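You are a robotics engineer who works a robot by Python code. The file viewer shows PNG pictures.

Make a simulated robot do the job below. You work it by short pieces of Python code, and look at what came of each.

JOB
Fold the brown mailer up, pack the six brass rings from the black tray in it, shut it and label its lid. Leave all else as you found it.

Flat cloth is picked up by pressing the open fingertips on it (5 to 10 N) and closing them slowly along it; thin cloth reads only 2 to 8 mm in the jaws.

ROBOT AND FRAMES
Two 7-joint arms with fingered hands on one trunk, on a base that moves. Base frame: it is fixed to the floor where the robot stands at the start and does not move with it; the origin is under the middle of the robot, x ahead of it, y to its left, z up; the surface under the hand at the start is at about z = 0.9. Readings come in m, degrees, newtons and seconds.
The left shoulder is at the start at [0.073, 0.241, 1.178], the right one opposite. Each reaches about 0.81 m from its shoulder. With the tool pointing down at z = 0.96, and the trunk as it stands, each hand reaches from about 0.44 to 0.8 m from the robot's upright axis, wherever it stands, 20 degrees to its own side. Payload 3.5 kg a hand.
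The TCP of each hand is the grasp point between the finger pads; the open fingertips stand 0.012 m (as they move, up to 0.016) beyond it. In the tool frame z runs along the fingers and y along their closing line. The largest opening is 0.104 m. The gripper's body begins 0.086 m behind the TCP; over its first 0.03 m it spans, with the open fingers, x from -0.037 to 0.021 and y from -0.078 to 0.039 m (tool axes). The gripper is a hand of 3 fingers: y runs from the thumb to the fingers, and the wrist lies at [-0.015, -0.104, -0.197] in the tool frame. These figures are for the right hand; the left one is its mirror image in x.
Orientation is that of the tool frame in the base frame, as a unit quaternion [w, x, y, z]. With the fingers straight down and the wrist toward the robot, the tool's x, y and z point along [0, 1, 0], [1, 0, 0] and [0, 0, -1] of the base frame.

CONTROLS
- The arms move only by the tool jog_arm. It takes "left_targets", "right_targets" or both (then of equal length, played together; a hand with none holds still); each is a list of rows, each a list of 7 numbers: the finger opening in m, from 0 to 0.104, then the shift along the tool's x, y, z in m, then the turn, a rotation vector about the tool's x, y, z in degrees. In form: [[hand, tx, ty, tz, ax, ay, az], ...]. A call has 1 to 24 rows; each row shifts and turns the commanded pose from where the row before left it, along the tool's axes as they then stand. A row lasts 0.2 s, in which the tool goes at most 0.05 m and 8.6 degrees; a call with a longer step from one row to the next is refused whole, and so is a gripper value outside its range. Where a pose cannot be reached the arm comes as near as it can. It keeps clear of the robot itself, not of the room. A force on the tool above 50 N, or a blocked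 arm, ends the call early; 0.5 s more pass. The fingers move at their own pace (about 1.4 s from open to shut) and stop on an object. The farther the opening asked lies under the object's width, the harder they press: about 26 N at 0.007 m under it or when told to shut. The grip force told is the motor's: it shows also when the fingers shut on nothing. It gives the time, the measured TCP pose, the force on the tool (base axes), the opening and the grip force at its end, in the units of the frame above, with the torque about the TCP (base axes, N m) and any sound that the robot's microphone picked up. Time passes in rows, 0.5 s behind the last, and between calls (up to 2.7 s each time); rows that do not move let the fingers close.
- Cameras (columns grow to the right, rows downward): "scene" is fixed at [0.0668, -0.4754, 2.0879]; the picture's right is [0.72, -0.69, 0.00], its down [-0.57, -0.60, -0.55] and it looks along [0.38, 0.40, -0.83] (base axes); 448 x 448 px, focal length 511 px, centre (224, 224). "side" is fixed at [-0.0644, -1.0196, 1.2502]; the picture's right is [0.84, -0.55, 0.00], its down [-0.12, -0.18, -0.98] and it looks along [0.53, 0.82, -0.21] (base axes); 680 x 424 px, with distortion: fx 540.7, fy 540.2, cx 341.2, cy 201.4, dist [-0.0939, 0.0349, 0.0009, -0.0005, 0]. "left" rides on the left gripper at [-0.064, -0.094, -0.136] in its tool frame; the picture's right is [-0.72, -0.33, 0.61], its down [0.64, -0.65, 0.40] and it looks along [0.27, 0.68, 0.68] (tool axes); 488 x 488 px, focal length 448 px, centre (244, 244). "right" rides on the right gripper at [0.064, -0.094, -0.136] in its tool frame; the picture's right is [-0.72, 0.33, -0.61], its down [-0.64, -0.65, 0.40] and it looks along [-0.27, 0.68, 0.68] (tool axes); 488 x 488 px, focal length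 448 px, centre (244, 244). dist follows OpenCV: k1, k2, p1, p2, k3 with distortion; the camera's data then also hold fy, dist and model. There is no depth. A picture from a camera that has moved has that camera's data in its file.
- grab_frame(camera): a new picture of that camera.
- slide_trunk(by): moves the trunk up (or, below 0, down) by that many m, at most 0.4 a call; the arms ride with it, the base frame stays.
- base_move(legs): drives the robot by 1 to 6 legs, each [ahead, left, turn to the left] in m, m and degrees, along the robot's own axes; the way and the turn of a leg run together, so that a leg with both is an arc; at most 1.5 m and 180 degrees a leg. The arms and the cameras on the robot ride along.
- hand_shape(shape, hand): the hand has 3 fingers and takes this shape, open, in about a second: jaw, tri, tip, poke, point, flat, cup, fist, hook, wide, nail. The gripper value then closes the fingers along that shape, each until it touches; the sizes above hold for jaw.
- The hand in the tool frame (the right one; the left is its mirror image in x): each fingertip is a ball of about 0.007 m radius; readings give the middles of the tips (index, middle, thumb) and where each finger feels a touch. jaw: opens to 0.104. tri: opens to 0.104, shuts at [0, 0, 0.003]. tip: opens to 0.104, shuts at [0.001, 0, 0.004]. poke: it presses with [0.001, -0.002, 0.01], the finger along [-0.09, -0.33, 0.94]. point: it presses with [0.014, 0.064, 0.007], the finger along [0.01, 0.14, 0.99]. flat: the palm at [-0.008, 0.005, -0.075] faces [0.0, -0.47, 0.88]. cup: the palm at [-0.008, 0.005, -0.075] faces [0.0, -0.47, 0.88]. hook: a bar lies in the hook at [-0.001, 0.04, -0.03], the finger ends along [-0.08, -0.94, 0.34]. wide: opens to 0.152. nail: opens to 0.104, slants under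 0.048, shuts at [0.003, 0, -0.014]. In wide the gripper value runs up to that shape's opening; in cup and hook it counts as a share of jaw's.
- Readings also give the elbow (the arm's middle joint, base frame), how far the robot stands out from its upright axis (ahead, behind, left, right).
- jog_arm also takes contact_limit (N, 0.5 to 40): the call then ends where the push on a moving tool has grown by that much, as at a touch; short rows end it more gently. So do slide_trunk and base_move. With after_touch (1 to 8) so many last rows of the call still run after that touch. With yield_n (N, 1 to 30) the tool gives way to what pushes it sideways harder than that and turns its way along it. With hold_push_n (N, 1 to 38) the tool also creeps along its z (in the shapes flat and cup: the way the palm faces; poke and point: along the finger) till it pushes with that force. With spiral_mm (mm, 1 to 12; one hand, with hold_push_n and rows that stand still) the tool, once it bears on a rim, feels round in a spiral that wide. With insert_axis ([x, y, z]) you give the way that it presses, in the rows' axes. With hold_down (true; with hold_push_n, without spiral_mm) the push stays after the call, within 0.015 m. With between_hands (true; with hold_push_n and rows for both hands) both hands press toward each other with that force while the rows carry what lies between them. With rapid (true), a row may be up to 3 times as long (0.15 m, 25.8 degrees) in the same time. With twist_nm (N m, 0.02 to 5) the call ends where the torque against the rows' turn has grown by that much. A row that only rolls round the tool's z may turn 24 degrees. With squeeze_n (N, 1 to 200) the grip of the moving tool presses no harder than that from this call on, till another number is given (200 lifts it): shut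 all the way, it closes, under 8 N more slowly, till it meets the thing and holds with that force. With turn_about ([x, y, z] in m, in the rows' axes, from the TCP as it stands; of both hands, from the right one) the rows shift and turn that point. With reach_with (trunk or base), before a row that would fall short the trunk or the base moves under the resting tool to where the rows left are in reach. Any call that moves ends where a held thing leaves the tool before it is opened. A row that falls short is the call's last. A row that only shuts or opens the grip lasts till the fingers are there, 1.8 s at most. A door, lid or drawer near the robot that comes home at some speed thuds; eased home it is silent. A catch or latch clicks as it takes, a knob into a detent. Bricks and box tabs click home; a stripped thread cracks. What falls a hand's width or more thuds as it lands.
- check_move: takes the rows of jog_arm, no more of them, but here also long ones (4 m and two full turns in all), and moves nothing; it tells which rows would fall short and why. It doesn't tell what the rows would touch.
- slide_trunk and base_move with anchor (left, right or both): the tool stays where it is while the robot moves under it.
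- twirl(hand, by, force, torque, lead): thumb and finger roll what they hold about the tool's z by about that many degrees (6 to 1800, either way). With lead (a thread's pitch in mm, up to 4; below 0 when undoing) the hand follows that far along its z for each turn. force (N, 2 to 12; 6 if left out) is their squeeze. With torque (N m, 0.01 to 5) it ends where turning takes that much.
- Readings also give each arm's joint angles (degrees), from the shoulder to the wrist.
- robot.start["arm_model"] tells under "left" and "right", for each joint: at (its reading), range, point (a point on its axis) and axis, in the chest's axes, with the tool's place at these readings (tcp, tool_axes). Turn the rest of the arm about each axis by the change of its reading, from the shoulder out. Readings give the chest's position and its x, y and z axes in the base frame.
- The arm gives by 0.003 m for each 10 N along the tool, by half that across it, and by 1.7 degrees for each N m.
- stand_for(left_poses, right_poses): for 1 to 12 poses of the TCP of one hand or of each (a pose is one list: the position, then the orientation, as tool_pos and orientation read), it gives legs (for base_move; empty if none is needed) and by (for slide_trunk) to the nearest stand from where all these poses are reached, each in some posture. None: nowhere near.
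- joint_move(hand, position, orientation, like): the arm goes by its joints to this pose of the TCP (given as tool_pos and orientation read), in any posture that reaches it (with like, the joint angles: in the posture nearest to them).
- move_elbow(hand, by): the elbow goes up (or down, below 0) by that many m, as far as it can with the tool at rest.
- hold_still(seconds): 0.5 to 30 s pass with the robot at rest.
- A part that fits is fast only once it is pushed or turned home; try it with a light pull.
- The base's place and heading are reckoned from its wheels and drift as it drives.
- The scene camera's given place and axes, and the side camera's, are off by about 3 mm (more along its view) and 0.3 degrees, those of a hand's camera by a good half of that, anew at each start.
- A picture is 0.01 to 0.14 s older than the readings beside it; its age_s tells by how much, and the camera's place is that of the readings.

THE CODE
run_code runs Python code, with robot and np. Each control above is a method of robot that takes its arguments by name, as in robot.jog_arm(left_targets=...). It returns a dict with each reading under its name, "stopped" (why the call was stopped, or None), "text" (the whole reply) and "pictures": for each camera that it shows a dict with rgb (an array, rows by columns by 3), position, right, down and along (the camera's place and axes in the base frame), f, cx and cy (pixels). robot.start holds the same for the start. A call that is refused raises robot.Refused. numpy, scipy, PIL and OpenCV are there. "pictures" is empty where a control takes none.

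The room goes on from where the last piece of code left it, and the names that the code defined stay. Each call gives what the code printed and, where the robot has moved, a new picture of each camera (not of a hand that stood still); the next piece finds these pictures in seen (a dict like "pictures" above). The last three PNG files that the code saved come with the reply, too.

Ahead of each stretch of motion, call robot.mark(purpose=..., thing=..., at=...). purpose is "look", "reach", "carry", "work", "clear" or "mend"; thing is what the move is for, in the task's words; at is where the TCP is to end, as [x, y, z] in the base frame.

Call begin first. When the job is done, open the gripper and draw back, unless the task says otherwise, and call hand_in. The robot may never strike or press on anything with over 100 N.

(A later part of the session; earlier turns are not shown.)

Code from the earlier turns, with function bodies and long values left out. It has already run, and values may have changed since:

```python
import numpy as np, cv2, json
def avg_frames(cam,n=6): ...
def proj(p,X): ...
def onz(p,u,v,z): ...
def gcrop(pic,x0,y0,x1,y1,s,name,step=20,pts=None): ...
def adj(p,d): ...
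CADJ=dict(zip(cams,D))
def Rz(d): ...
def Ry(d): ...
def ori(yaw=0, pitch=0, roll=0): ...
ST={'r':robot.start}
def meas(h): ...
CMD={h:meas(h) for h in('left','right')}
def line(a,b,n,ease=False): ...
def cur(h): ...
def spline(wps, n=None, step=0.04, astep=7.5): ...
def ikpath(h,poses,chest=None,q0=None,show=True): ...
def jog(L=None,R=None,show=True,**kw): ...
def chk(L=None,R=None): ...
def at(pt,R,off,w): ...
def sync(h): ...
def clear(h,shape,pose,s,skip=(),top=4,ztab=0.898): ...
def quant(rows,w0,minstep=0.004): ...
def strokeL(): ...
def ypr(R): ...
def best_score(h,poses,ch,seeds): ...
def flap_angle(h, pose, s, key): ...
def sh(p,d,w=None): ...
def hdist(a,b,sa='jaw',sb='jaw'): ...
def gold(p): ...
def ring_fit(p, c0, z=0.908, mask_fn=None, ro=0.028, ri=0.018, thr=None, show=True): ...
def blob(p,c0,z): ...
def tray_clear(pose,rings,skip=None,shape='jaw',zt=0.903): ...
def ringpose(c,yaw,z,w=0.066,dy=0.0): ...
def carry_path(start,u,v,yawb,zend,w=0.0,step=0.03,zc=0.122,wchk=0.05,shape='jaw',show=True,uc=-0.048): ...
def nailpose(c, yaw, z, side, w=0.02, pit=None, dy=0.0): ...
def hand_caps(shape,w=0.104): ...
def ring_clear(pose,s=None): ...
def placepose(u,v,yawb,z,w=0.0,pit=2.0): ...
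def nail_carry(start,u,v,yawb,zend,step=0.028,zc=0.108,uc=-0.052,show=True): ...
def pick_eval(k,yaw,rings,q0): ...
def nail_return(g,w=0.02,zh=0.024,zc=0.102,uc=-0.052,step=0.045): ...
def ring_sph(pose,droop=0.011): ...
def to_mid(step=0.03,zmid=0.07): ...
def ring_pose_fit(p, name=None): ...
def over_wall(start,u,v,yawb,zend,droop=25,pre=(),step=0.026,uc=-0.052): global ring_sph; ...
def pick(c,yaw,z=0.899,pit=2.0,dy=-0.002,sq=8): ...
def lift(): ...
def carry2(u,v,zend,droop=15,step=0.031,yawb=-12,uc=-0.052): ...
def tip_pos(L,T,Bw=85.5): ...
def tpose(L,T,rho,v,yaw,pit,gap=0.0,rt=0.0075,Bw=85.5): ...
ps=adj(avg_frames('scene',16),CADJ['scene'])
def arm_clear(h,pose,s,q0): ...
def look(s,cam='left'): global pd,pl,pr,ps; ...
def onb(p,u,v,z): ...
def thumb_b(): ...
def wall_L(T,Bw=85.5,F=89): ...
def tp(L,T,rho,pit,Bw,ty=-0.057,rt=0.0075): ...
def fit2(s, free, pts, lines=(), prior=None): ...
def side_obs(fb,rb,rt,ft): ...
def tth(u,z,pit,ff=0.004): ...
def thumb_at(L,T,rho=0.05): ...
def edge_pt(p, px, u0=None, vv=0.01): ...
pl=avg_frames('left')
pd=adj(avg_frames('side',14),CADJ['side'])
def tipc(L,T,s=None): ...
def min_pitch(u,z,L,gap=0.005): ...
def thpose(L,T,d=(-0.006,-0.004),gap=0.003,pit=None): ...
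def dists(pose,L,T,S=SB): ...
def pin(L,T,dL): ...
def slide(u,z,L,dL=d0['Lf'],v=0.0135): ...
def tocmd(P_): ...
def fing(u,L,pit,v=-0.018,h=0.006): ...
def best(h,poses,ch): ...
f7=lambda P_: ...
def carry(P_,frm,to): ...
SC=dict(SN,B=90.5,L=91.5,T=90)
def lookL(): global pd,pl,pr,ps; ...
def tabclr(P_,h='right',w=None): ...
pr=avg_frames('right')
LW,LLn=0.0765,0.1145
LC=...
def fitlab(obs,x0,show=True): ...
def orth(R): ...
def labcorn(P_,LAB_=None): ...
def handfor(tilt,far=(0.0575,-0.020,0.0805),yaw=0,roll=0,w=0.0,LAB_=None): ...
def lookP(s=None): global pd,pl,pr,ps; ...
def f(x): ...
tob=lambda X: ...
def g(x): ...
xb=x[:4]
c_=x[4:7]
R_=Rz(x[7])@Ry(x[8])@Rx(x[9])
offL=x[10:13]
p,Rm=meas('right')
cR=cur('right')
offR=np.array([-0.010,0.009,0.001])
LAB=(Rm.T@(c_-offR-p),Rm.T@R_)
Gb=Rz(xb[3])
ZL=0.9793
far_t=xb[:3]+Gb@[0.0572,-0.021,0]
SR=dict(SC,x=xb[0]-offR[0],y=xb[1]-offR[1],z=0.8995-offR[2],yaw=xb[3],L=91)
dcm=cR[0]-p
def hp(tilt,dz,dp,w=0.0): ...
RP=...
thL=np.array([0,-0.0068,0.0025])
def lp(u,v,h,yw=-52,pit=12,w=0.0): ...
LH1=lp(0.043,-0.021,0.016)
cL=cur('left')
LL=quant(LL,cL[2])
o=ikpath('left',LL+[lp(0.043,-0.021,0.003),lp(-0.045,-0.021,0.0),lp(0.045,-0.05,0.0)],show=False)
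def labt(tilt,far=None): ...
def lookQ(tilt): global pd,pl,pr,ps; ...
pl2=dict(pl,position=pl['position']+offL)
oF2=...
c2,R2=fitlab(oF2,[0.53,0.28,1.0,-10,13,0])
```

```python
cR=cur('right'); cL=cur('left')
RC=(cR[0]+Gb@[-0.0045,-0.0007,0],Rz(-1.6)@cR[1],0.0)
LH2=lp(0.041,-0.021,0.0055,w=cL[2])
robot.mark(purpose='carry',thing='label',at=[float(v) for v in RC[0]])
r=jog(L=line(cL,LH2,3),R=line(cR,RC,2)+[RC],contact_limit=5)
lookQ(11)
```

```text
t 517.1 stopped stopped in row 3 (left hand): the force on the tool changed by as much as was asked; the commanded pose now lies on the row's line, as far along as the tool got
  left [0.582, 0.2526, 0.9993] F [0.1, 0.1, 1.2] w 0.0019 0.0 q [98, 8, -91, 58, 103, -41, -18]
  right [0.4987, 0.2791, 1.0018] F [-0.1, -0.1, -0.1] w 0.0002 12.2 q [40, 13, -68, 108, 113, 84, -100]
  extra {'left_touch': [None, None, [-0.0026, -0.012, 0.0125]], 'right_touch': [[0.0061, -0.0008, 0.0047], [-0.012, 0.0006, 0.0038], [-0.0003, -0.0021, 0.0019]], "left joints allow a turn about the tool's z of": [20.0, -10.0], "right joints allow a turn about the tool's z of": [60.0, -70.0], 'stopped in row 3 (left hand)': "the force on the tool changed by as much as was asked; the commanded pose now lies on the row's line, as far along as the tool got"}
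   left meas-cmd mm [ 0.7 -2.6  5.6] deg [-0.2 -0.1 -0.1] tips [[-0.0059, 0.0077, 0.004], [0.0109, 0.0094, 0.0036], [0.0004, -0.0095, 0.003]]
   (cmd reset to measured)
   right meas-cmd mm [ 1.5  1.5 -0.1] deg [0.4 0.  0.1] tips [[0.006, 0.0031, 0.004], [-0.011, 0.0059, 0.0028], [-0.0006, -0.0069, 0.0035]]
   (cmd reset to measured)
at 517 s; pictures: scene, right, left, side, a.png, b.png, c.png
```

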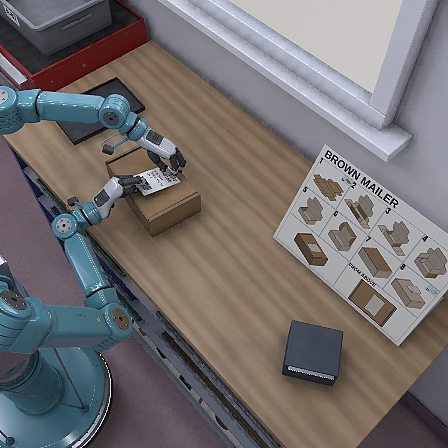

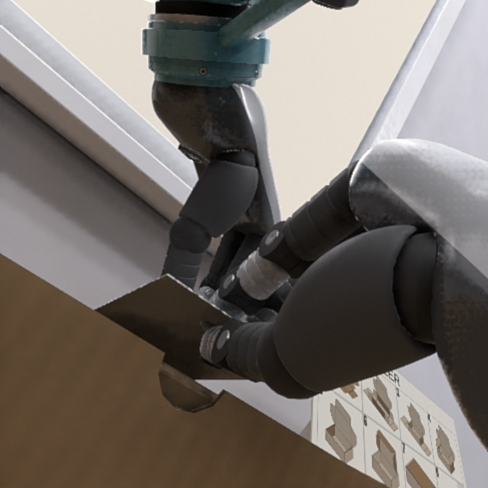

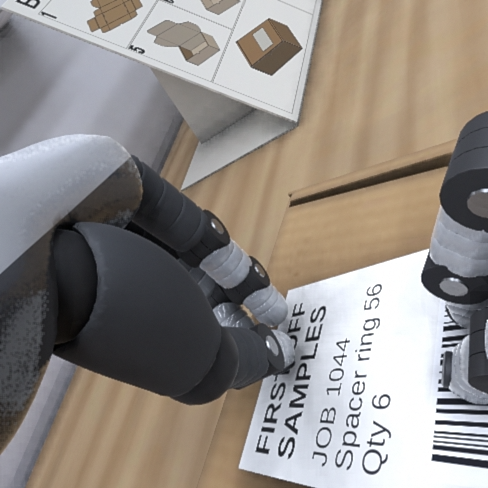

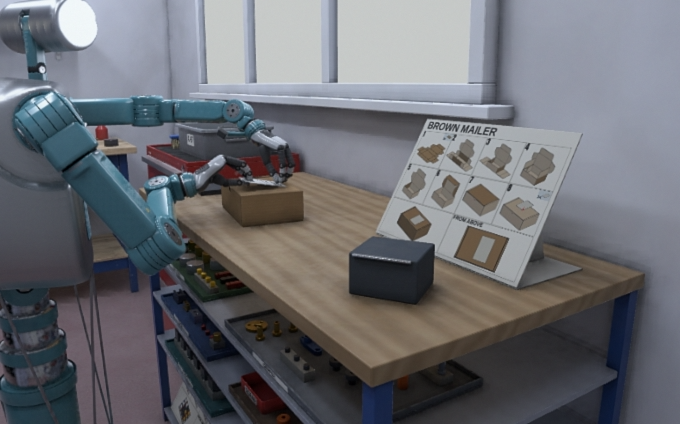

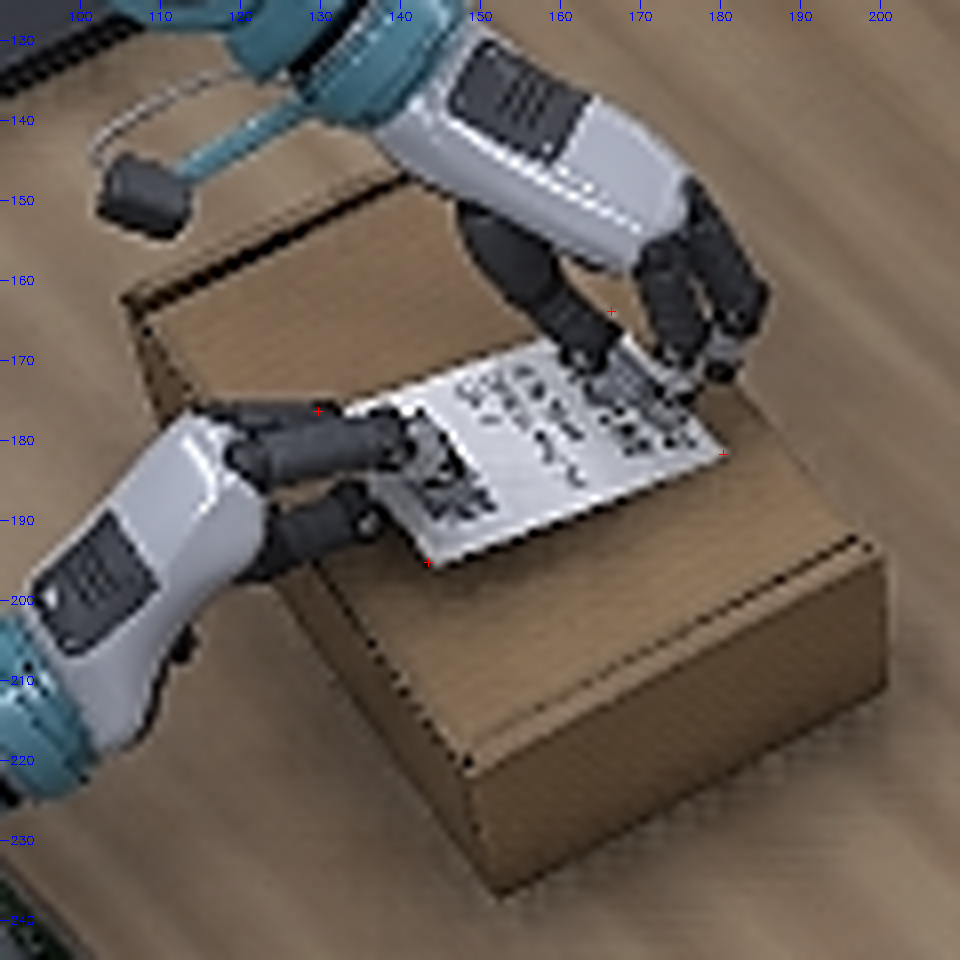

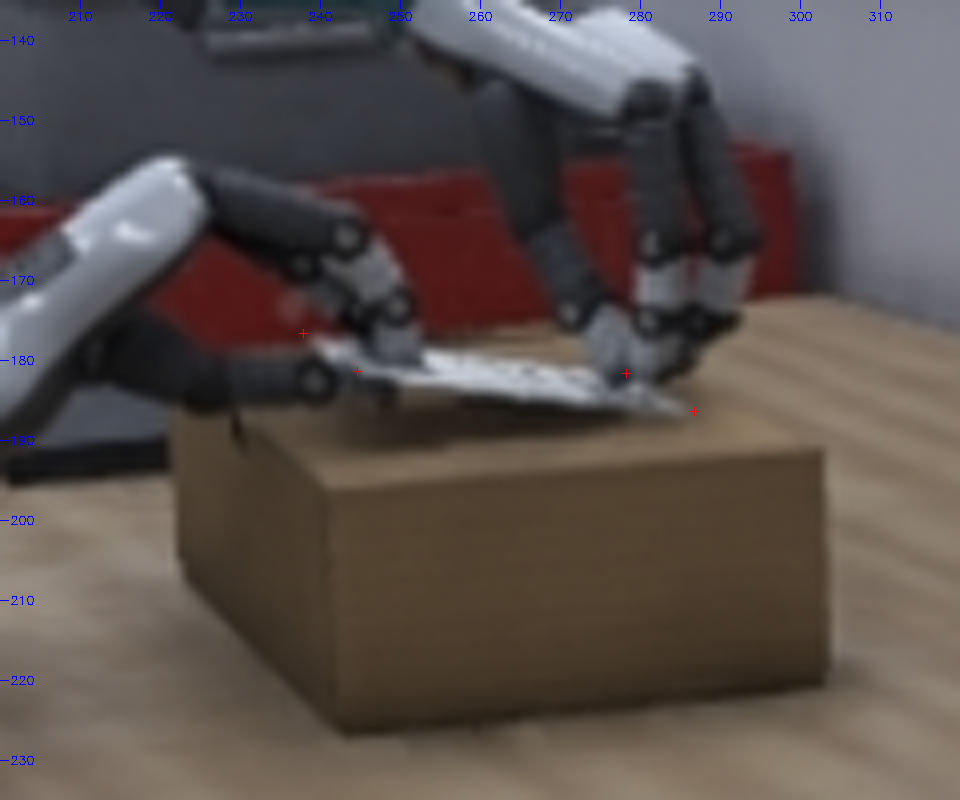

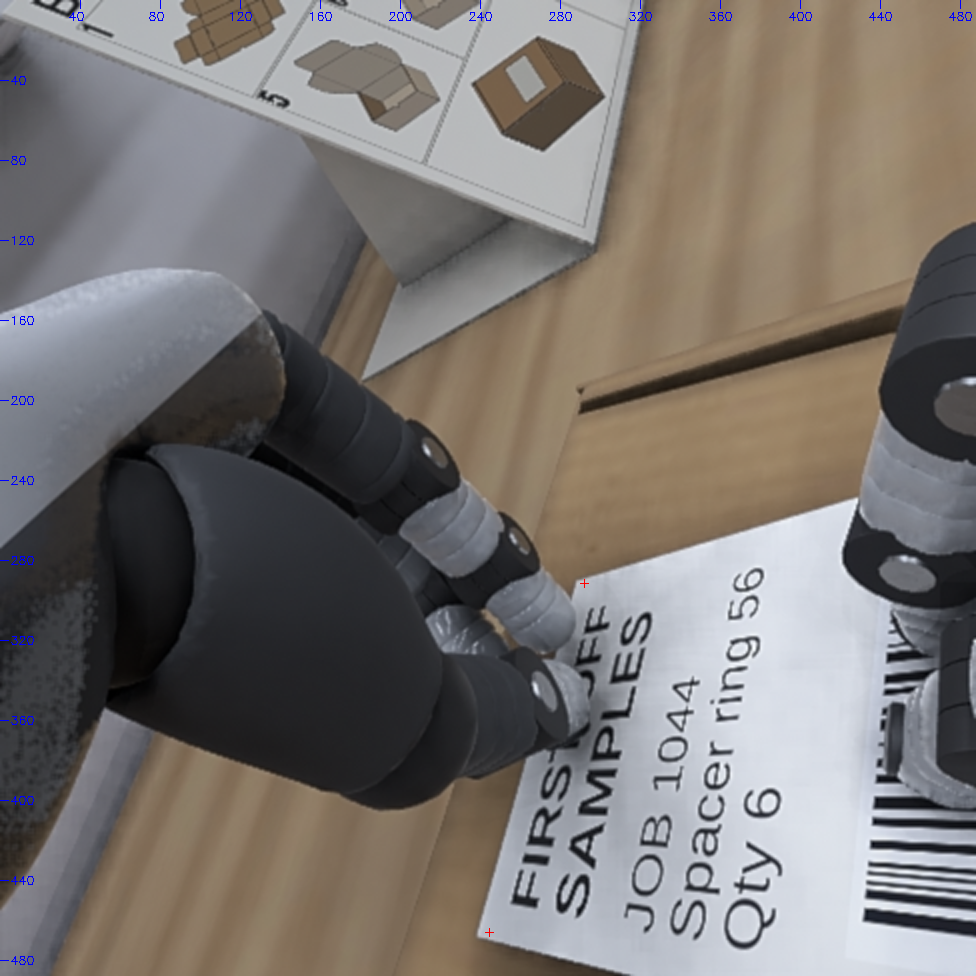

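```python
robot.mark(purpose='work',thing='label',at=[float(v) for v in meas('left')[0]])
r=jog(L=[cur('left')]*3,hold_push_n=3,hold_down=True)
cR=(RC[0],RC[1],0.0); CMD['right']=(RC[0],RC[1]); uB=Gb@[1,0,0]; yT=cR[1][:,1]
o1=(cR[0]+0.0055*yT,cR[1],0.012)
RO=[o1,(o1[0]-0.008*uB,cR[1],0.012),(o1[0]-0.02*uB,cR[1],0.012),(o1[0]-0.034*uB+[0,0,0.002],cR[1],0.012)]
REST_R=(np.array([0.45,0.07,1.08]),ori(12,55),0.03)
RO2=spline([RO[-1],(o1[0]-0.05*uB+[0,-0.012,0.025],cR[1],0.02),(np.array([0.45,0.19,1.07]),ori(-2,58),0.03),REST_R],step=0.04,astep=7)
RR=RO+quant(RO2,0.012)
c=chk(R=RR)
for P_ in RR: print(np.round(P_[0],3),P_[2],clear('right','jaw',P_,SR,top=1,ztab=-1),tabclr(P_)[:2],hdist(cur('left'),P_))
```

```text
t 517.8 stopped None
  left [0.582, 0.2527, 0.9992] F [-0.5, 0.0, 4.9] w 0.0028 0.1 q [97, 8, -90, 58, 103, -41, -18]
  right [0.4986, 0.2791, 1.0017] F [-0.9, 0.6, -0.2] w 0.0002 12.6 q [40, 13, -68, 108, 113, 84, -100]
  extra {'left_mean force': [0.61, -0.04, 2.51], 'left_still pressing with': 3, 'left_touch': [None, None, [-0.0027, -0.012, 0.0115]], 'right_mean force': [-0.54, 0.16, -0.07], 'right_touch': [[0.0062, -0.0018, 0.0053], [-0.0115, 0.0009, 0.0037], [-0.0002, -0.0029, 0.0024]], "left joints allow a turn about the tool's z of": [20.0, -10.0]}
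   left meas-cmd mm [ 0.   0.1 -0.1] deg [0. 0. 0.] tips [[-0.0059, 0.0077, 0.004], [0.0109, 0.0094, 0.0036], [0.0004, -0.0095, 0.003]]
   (cmd reset to measured)
right hand would fall short: row 9, 10, 11 (row 9: joint 4 at its end (1 is at the shoulder); short by 0.033 m and 4.0 degrees; another posture of the arm reaches the last pose; with reach_with the robot looks for a place from which the rows are in reach)
[0.499 0.277 1.007] 0.012 [(8, 'F', 'th2')] (46, 'j6') (37, 'th1', 'i3')
[0.491 0.278 1.007] 0.012 [(7, 'F', 'th2')] (50, 'j6') (41, 'cam', 'i1')
[0.48  0.28  1.007] 0.012 [(8, 'F', 'th3')] (56, 'j6') (44, 'cam', 'i1')
[0.466 0.283 1.009] 0.012 [(10, 'F', 'th3')] (61, 'cam') (47, 'cam', 'i1')
[0.45  0.271 1.035] 0.020556371142764845 [(35, 'F', 'th3')] (91, 'cam') (44, 'cam', 'i1')
[0.45  0.244 1.053] 0.020556371142764845 [(52, 'F', 'th3')] (117, 'cam') (61, 'cam', 'i1')
[0.45  0.208 1.066] 0.028088451915731717 [(62, 'F', 'th3')] (138, 'th3') (94, 'cam', 'i1')
[0.45  0.174 1.072] 0.028088451915731717 [(66, 'oR', 'th3')] (144, 'th3') (110, 'palm', 'i3')
[0.45  0.14  1.076] 0.028088451915731717 [(82, 'oR', 'th3')] (148, 'th3') (130, 'palm', 'i3')
[0.45  0.106 1.079] 0.028088451915731717 [(106, 'oR', 'th3')] (151, 'th3') (154, 'i1', 'i3')
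[0.45 0.07 1.08] 0.028088451915731717 [(134, 'oR', 'th3')] (152, 'th3') (181, 'i1', 'i3')
at 518 s; pictures: scene, side
```

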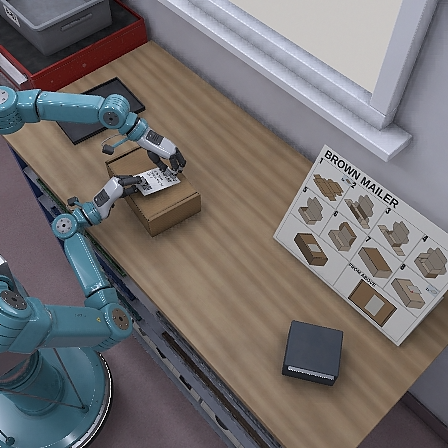

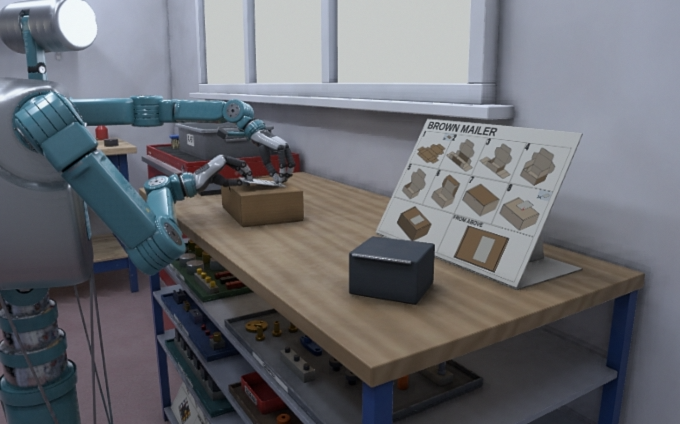

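```python
REST_R=(np.array([0.54,0.05,1.07]),ori(15,50),0.03)
RO2=spline([RO[-1],(o1[0]-0.046*uB+[0,-0.014,0.025],cR[1],0.02),(np.array([0.475,0.18,1.06]),ori(-2,58),0.03),REST_R],step=0.04,astep=7)
RR=RO+quant(RO2,0.012)
c=chk(R=RR)
print([(clear('right','jaw',P_,SR,top=1,ztab=-1)[0][0],hdist(cur('left'),P_)[0]) for P_ in RR])
if 'every row is in reach' in c['text']:
    robot.mark(purpose='clear',thing='label',at=[float(v) for v in REST_R[0]])
    r=jog(R=RR)
    lookQ(-1)
```

```text
every row is in reach
[(8, 37), (7, 41), (8, 44), (10, 47), (35, 47), (47, 72), (51, 84), (61, 96), (82, 112), (107, 134), (133, 160)]
t 520.7 stopped None
  left [0.5817, 0.2521, 0.9948] F [-0.5, -0.2, 3.9] w 0.0028 0.1 q [97, 7, -90, 57, 103, -41, -19]
  right [0.5402, 0.0478, 1.0671] F [-0.1, 0.5, -0.6] w 0.0298 0.1 q [78, 77, -81, 121, 165, 30, -81]
  extra {'left_still pressing with': 3, 'left_touch': [None, None, [-0.004, -0.0121, 0.0122]], "right joints allow a turn about the tool's z of": [10.0, -260.0]}
   right meas-cmd mm [ 0.2 -2.2 -2.9] deg [ 0.3  0.2 -0.2] tips [[0.0059, 0.0211, 0.0034], [-0.0111, 0.022, 0.0039], [-0.0007, -0.022, 0.0034]]
at 521 s; pictures: scene, right, left, side, a.png, b.png, c.png
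```

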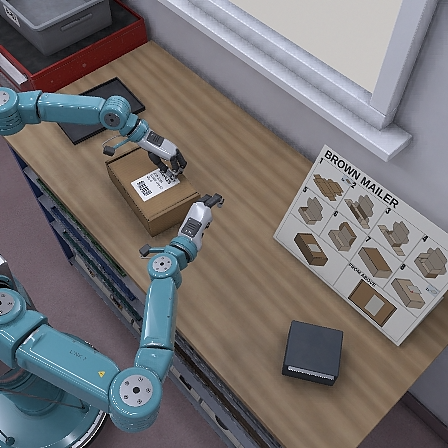

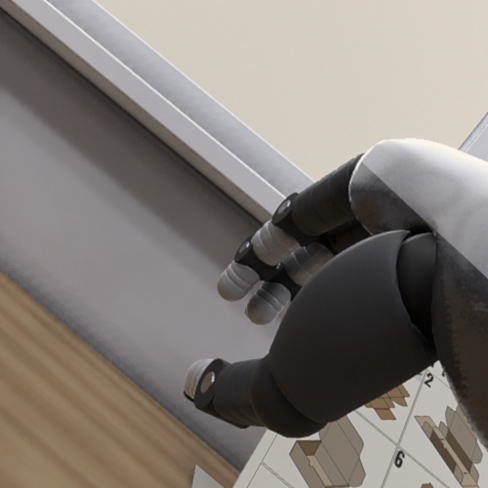

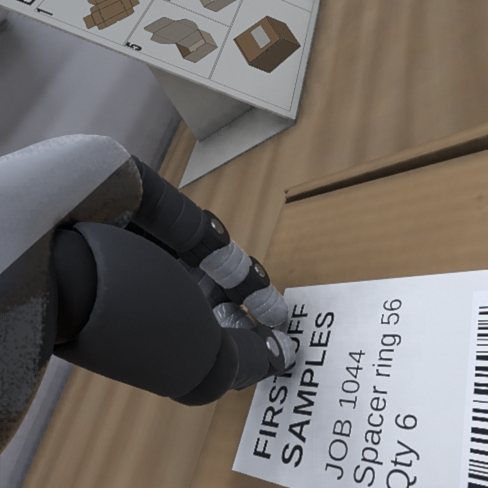

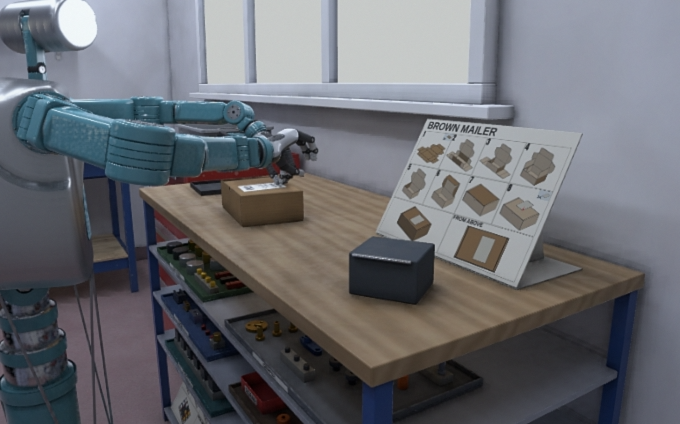

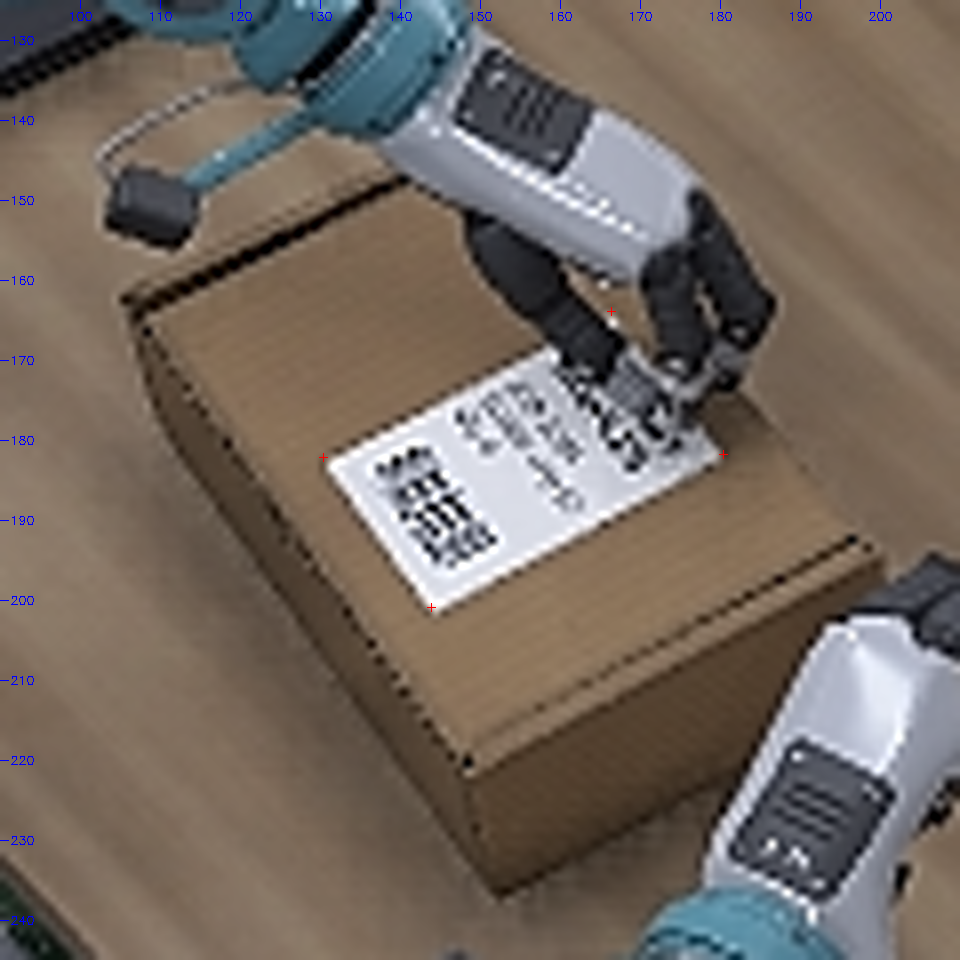

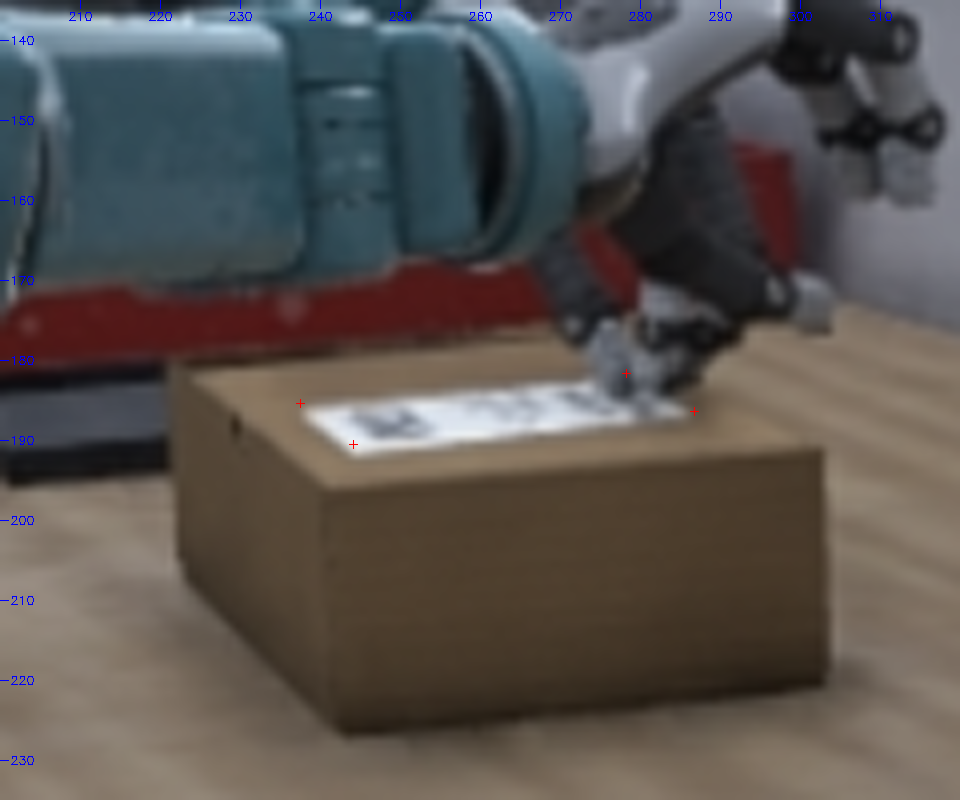

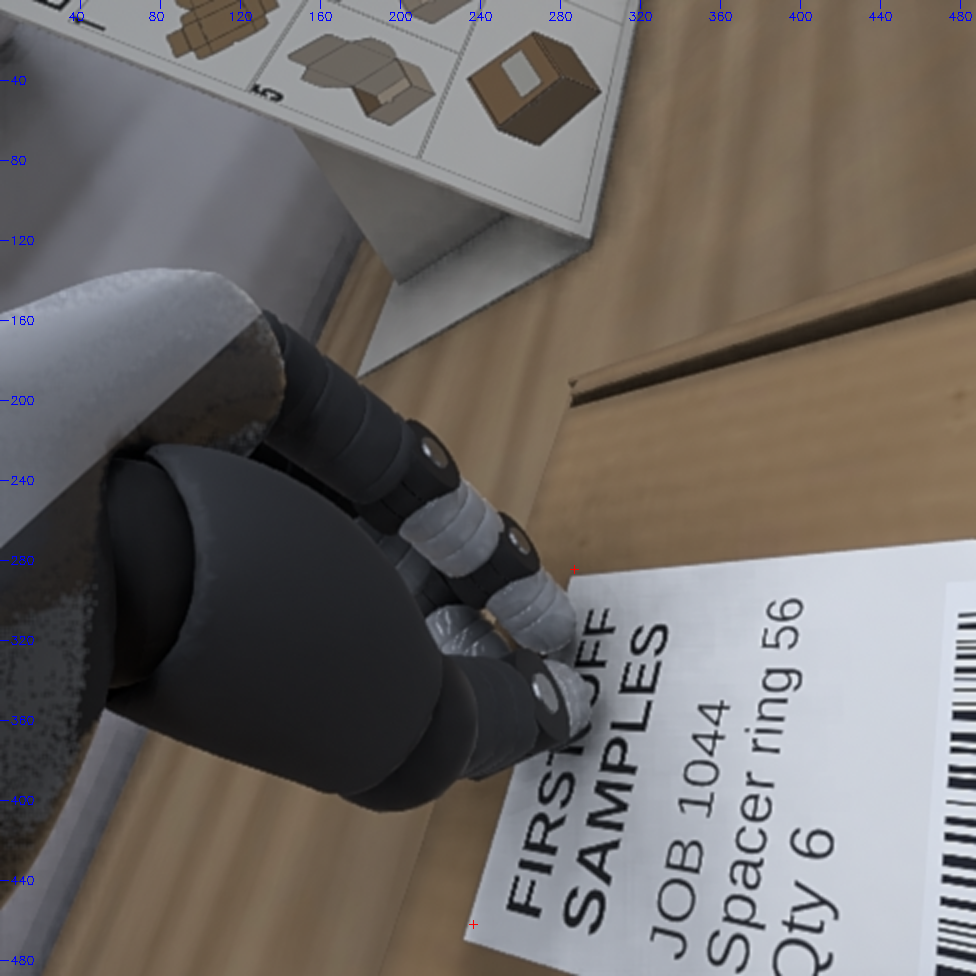

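```python
sync('left'); p,Rm=meas('left'); tch=p+Rm@np.array(ST['r']['left_touch'][2]); print('touch in box',np.round(tob(tch+offL),4))
robot.mark(purpose='work',thing='label',at=[float(v) for v in p])
r=jog(L=[cur('left')]*6,hold_push_n=10)
print(r['text'][-600:])
pl_a=avg_frames('left'); ps_a=avg_frames('scene')
```

```text
touch in box [ 0.0369 -0.0239  0.0849]
t 522.2 stopped None
  left [0.582, 0.2519, 0.9946] F [-0.4, 1.7, 11.4] w 0.0028 0.0 q [97, 7, -90, 57, 103, -41, -19]
  right [0.5389, 0.0488, 1.0665] F [0.1, 0.5, -0.1] w 0.0298 0.0 q [78, 77, -80, 121, 165, 30, -81]
  extra {'left_mean force': [-1.39, 2.32, 8.36], 'left_touch': [None, None, [-0.0027, -0.0125, 0.0114]], 'right_mean force': [0.02, -0.24, 0.08], "left joints allow a turn about the tool's z of": [20.0, -10.0]}
   left meas-cmd mm [ 0.1 -0.8  1.7] deg [-0.   0.1  0.1] tips [[-0.0059, 0.0077, 0.004], [0.0109, 0.0094, 0.0036], [0.0004, -0.0095, 0.003]]
   (cmd reset to measured)
0.0]
right_gripper_width: 0.0298
right_finger_force: 0.0
right_shape: jaw
right_fingertips: [[0.0059, 0.0211, 0.0034], [-0.0111, 0.022, 0.0039], [-0.0007, -0.022, 0.0034]]
right_joint angles: [77.6, 76.6, -80.5, 121.4, 164.7, 30.3, -81.4]
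right_elbow: [0.1185, -0.1998, 1.149]
left joints allow a turn about the tool's z of: [20.0, -10.0]
trunk travel left (down, up): [-0.277, 0.477]
robot x, y, heading: [-0.0468, 0.3313, 0.2]
stands out: [0.668, 0.24, 0.315, 0.594]
chest position: [0.0055, 0.3294, 1.1828]
chest axes: [[0.9894, 0.0024, -0.1451], [-0.0025, 1.0, -0.0004], [0.1451, 0.0008, 0.9894]]
at 522 s; pictures: scene, side
```

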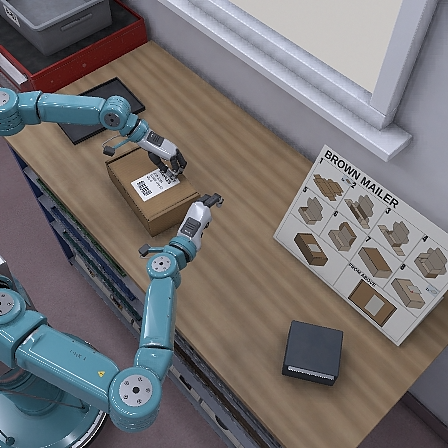

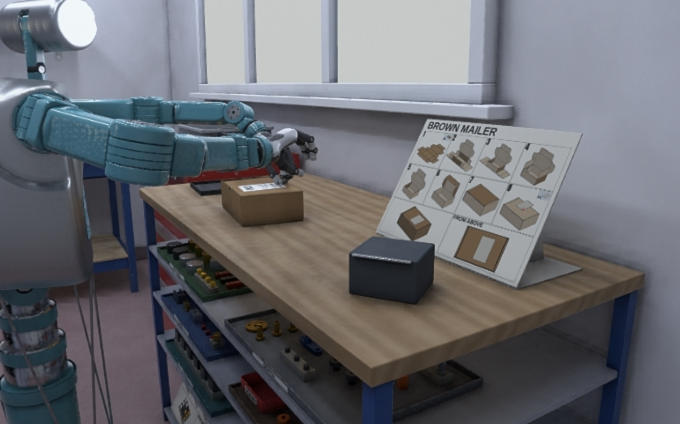

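```python
cL=cur('left'); tgt=(cL[0]-0.009*uB+[0,0,-0.0003],cL[1],cL[2])
robot.mark(purpose='work',thing='label',at=[float(v) for v in tgt[0]])
r=jog(L=line(cL,tgt,2),hold_push_n=6)
lookQ(-1)
pl2=dict(pl,position=pl['position']+offL)
```

```text
t 523.1 stopped None
  left [0.5737, 0.2534, 0.9927] F [3.2, -0.8, 6.5] w 0.0036 0.0 q [97, 9, -91, 61, 101, -40, -15]
  right [0.5397, 0.0479, 1.0671] F [0.4, -0.4, 0.1] w 0.0298 0.0 q [78, 77, -80, 121, 165, 30, -82]
  extra {'left_touch': [None, None, [-0.0022, -0.0097, 0.0115]], "left joints allow a turn about the tool's z of": [30.0, -10.0]}
   left meas-cmd mm [ 0.6 -0.  -1.6] deg [-0.1 -0.3 -0.1] tips [[-0.0059, 0.0077, 0.004], [0.0109, 0.0094, 0.0036], [0.0012, -0.0067, 0.0018]]
   (cmd reset to measured)
at 523 s; pictures: scene, left, side, a.png, b.png, c.png
```

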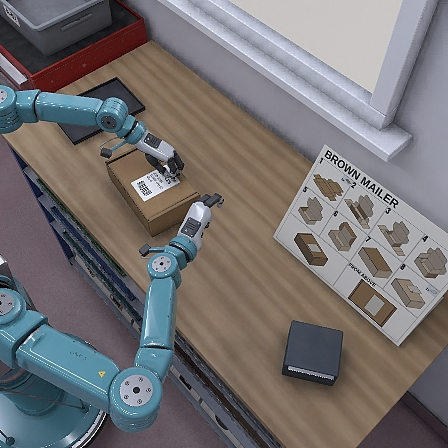

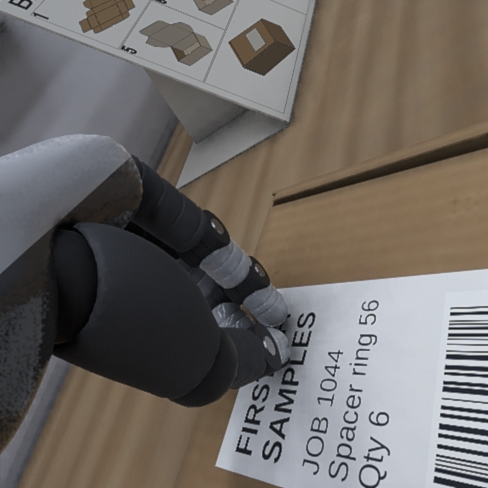

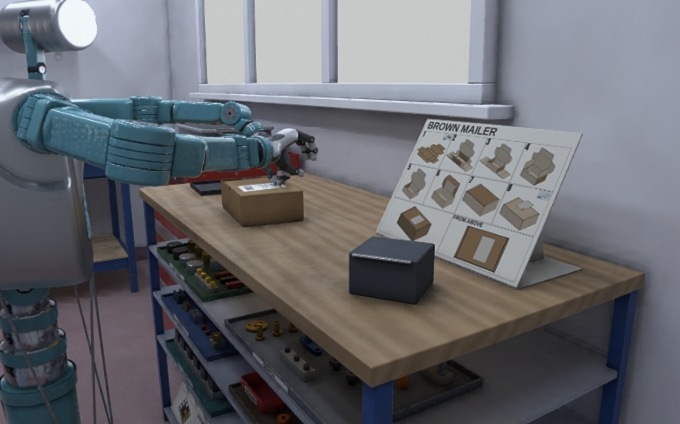

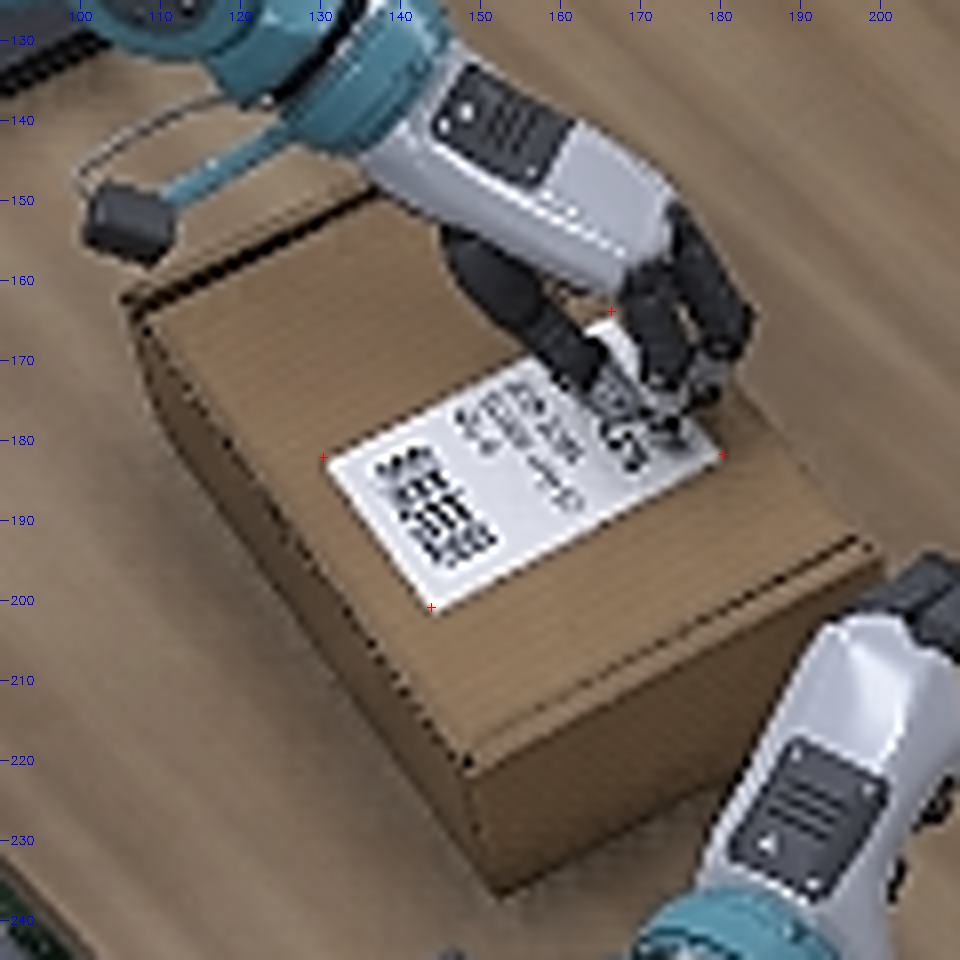

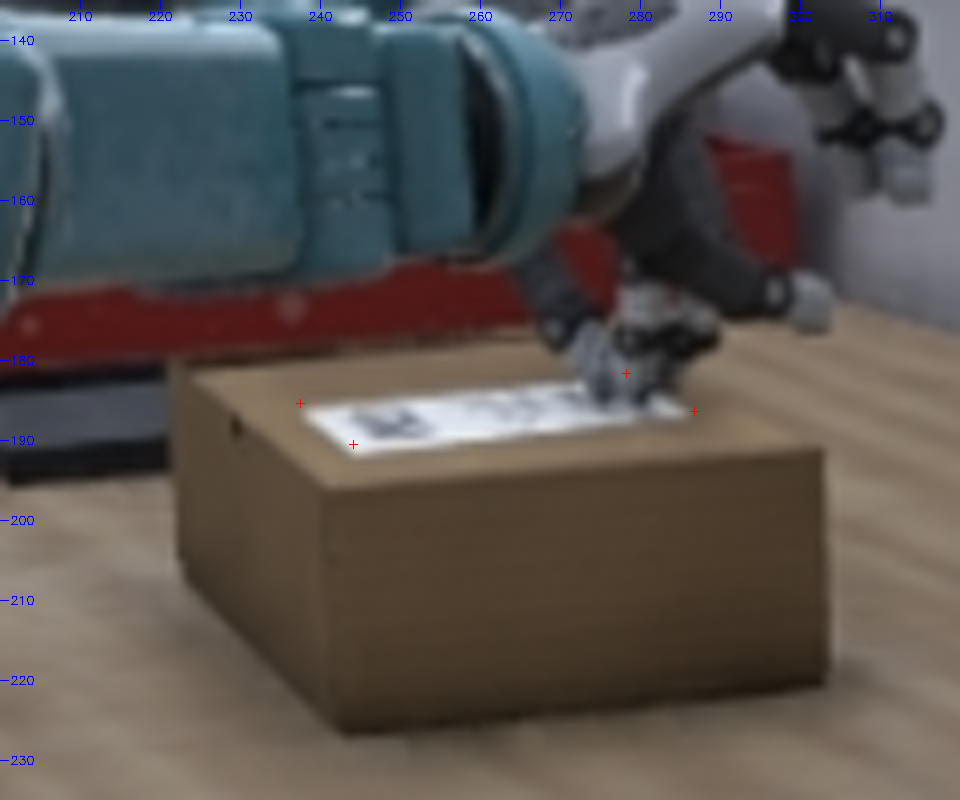

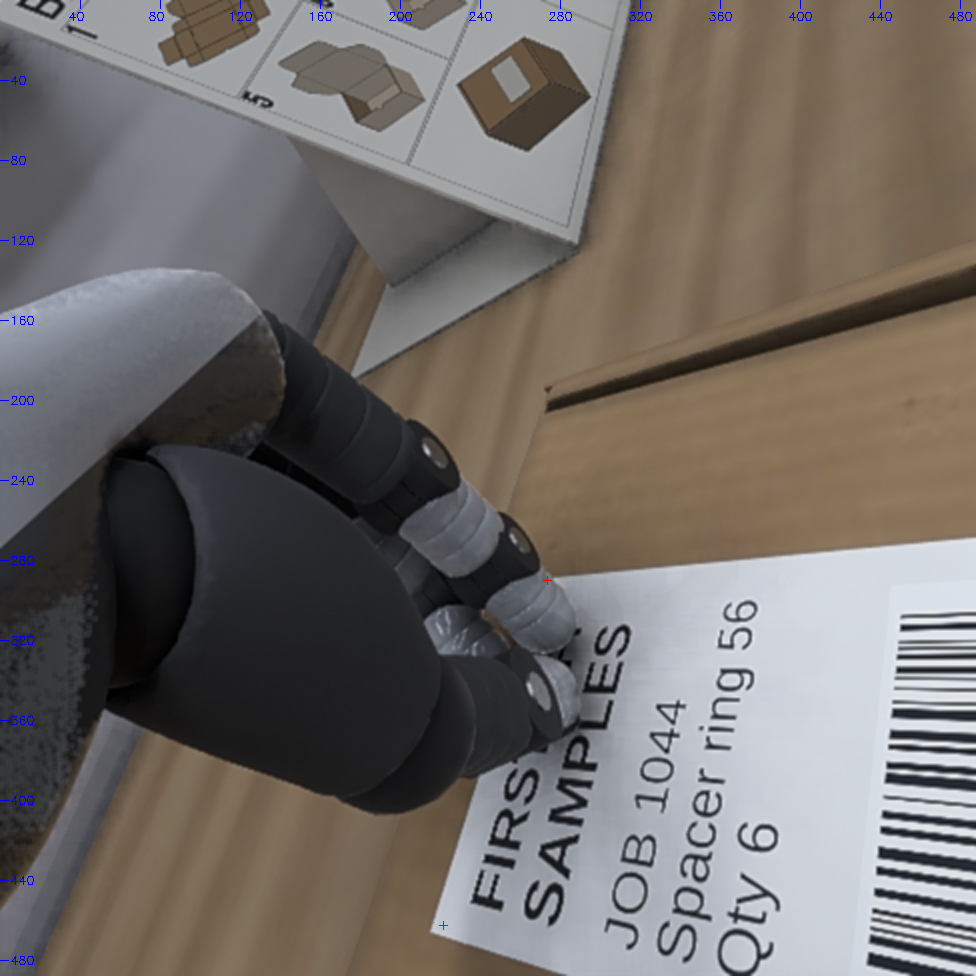

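```python
sync('left'); cL=cur('left'); p,Rm=meas('left'); t0_=tob(p+Rm@np.array(ST['r']['left_touch'][2])+offL); print(t0_)
pts2=[(t0_[0],t0_[1]),(-0.01,-0.022),(-0.040,-0.024),(-0.046,-0.036),(-0.040,-0.047),(0.0,-0.047),(0.040,-0.047),(0.046,-0.036),(0.046,-0.006),(0.040,0.005),(0.0,0.005),(-0.040,0.005),(-0.046,-0.004),(-0.046,-0.016)]
wps=[(cL[0]+Gb@[u-t0_[0],v-t0_[1],0.03*(u-t0_[0])],cL[1],cL[2]) for u,v in pts2]
LL=spline(wps,n=24,step=0.015)
c=chk(L=LL)
print([hdist(a,cur('right'))[0] for a in LL[::4]])
if 'every row is in reach' in c['text']:
    robot.mark(purpose='work',thing='label',at=[float(v) for v in LL[-1][0]])
    r=jog(L=LL,hold_push_n=7)
    lookQ(-1.5)
```

```text
[ 0.0316 -0.0247  0.084 ]
every row is in reach
[165, 180, 149, 142, 192, 201]
t 528.4 stopped None
  left [0.5014, 0.2761, 0.9965] F [3.5, 3.7, 15.5] w 0.0031 0.0 q [97, 22, -91, 90, 82, -40, 9]
  right [0.5394, 0.0492, 1.0666] F [-0.4, -0.2, 0.3] w 0.0298 0.0 q [78, 77, -80, 121, 165, 30, -81]
  extra {'left_touch': [None, None, [-0.0015, -0.0216, 0.0131]], "left joints allow a turn about the tool's z of": [70.0, -150.0]}
   left meas-cmd mm [3.1 0.4 9.2] deg [ 0.2 -0.2  0. ] tips [[-0.0059, 0.0077, 0.004], [0.0109, 0.0094, 0.0036], [0.0016, -0.0184, 0.0052]]
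   (cmd reset to measured)
at 528 s; pictures: scene, left, side, a.png, b.png, c.png
```

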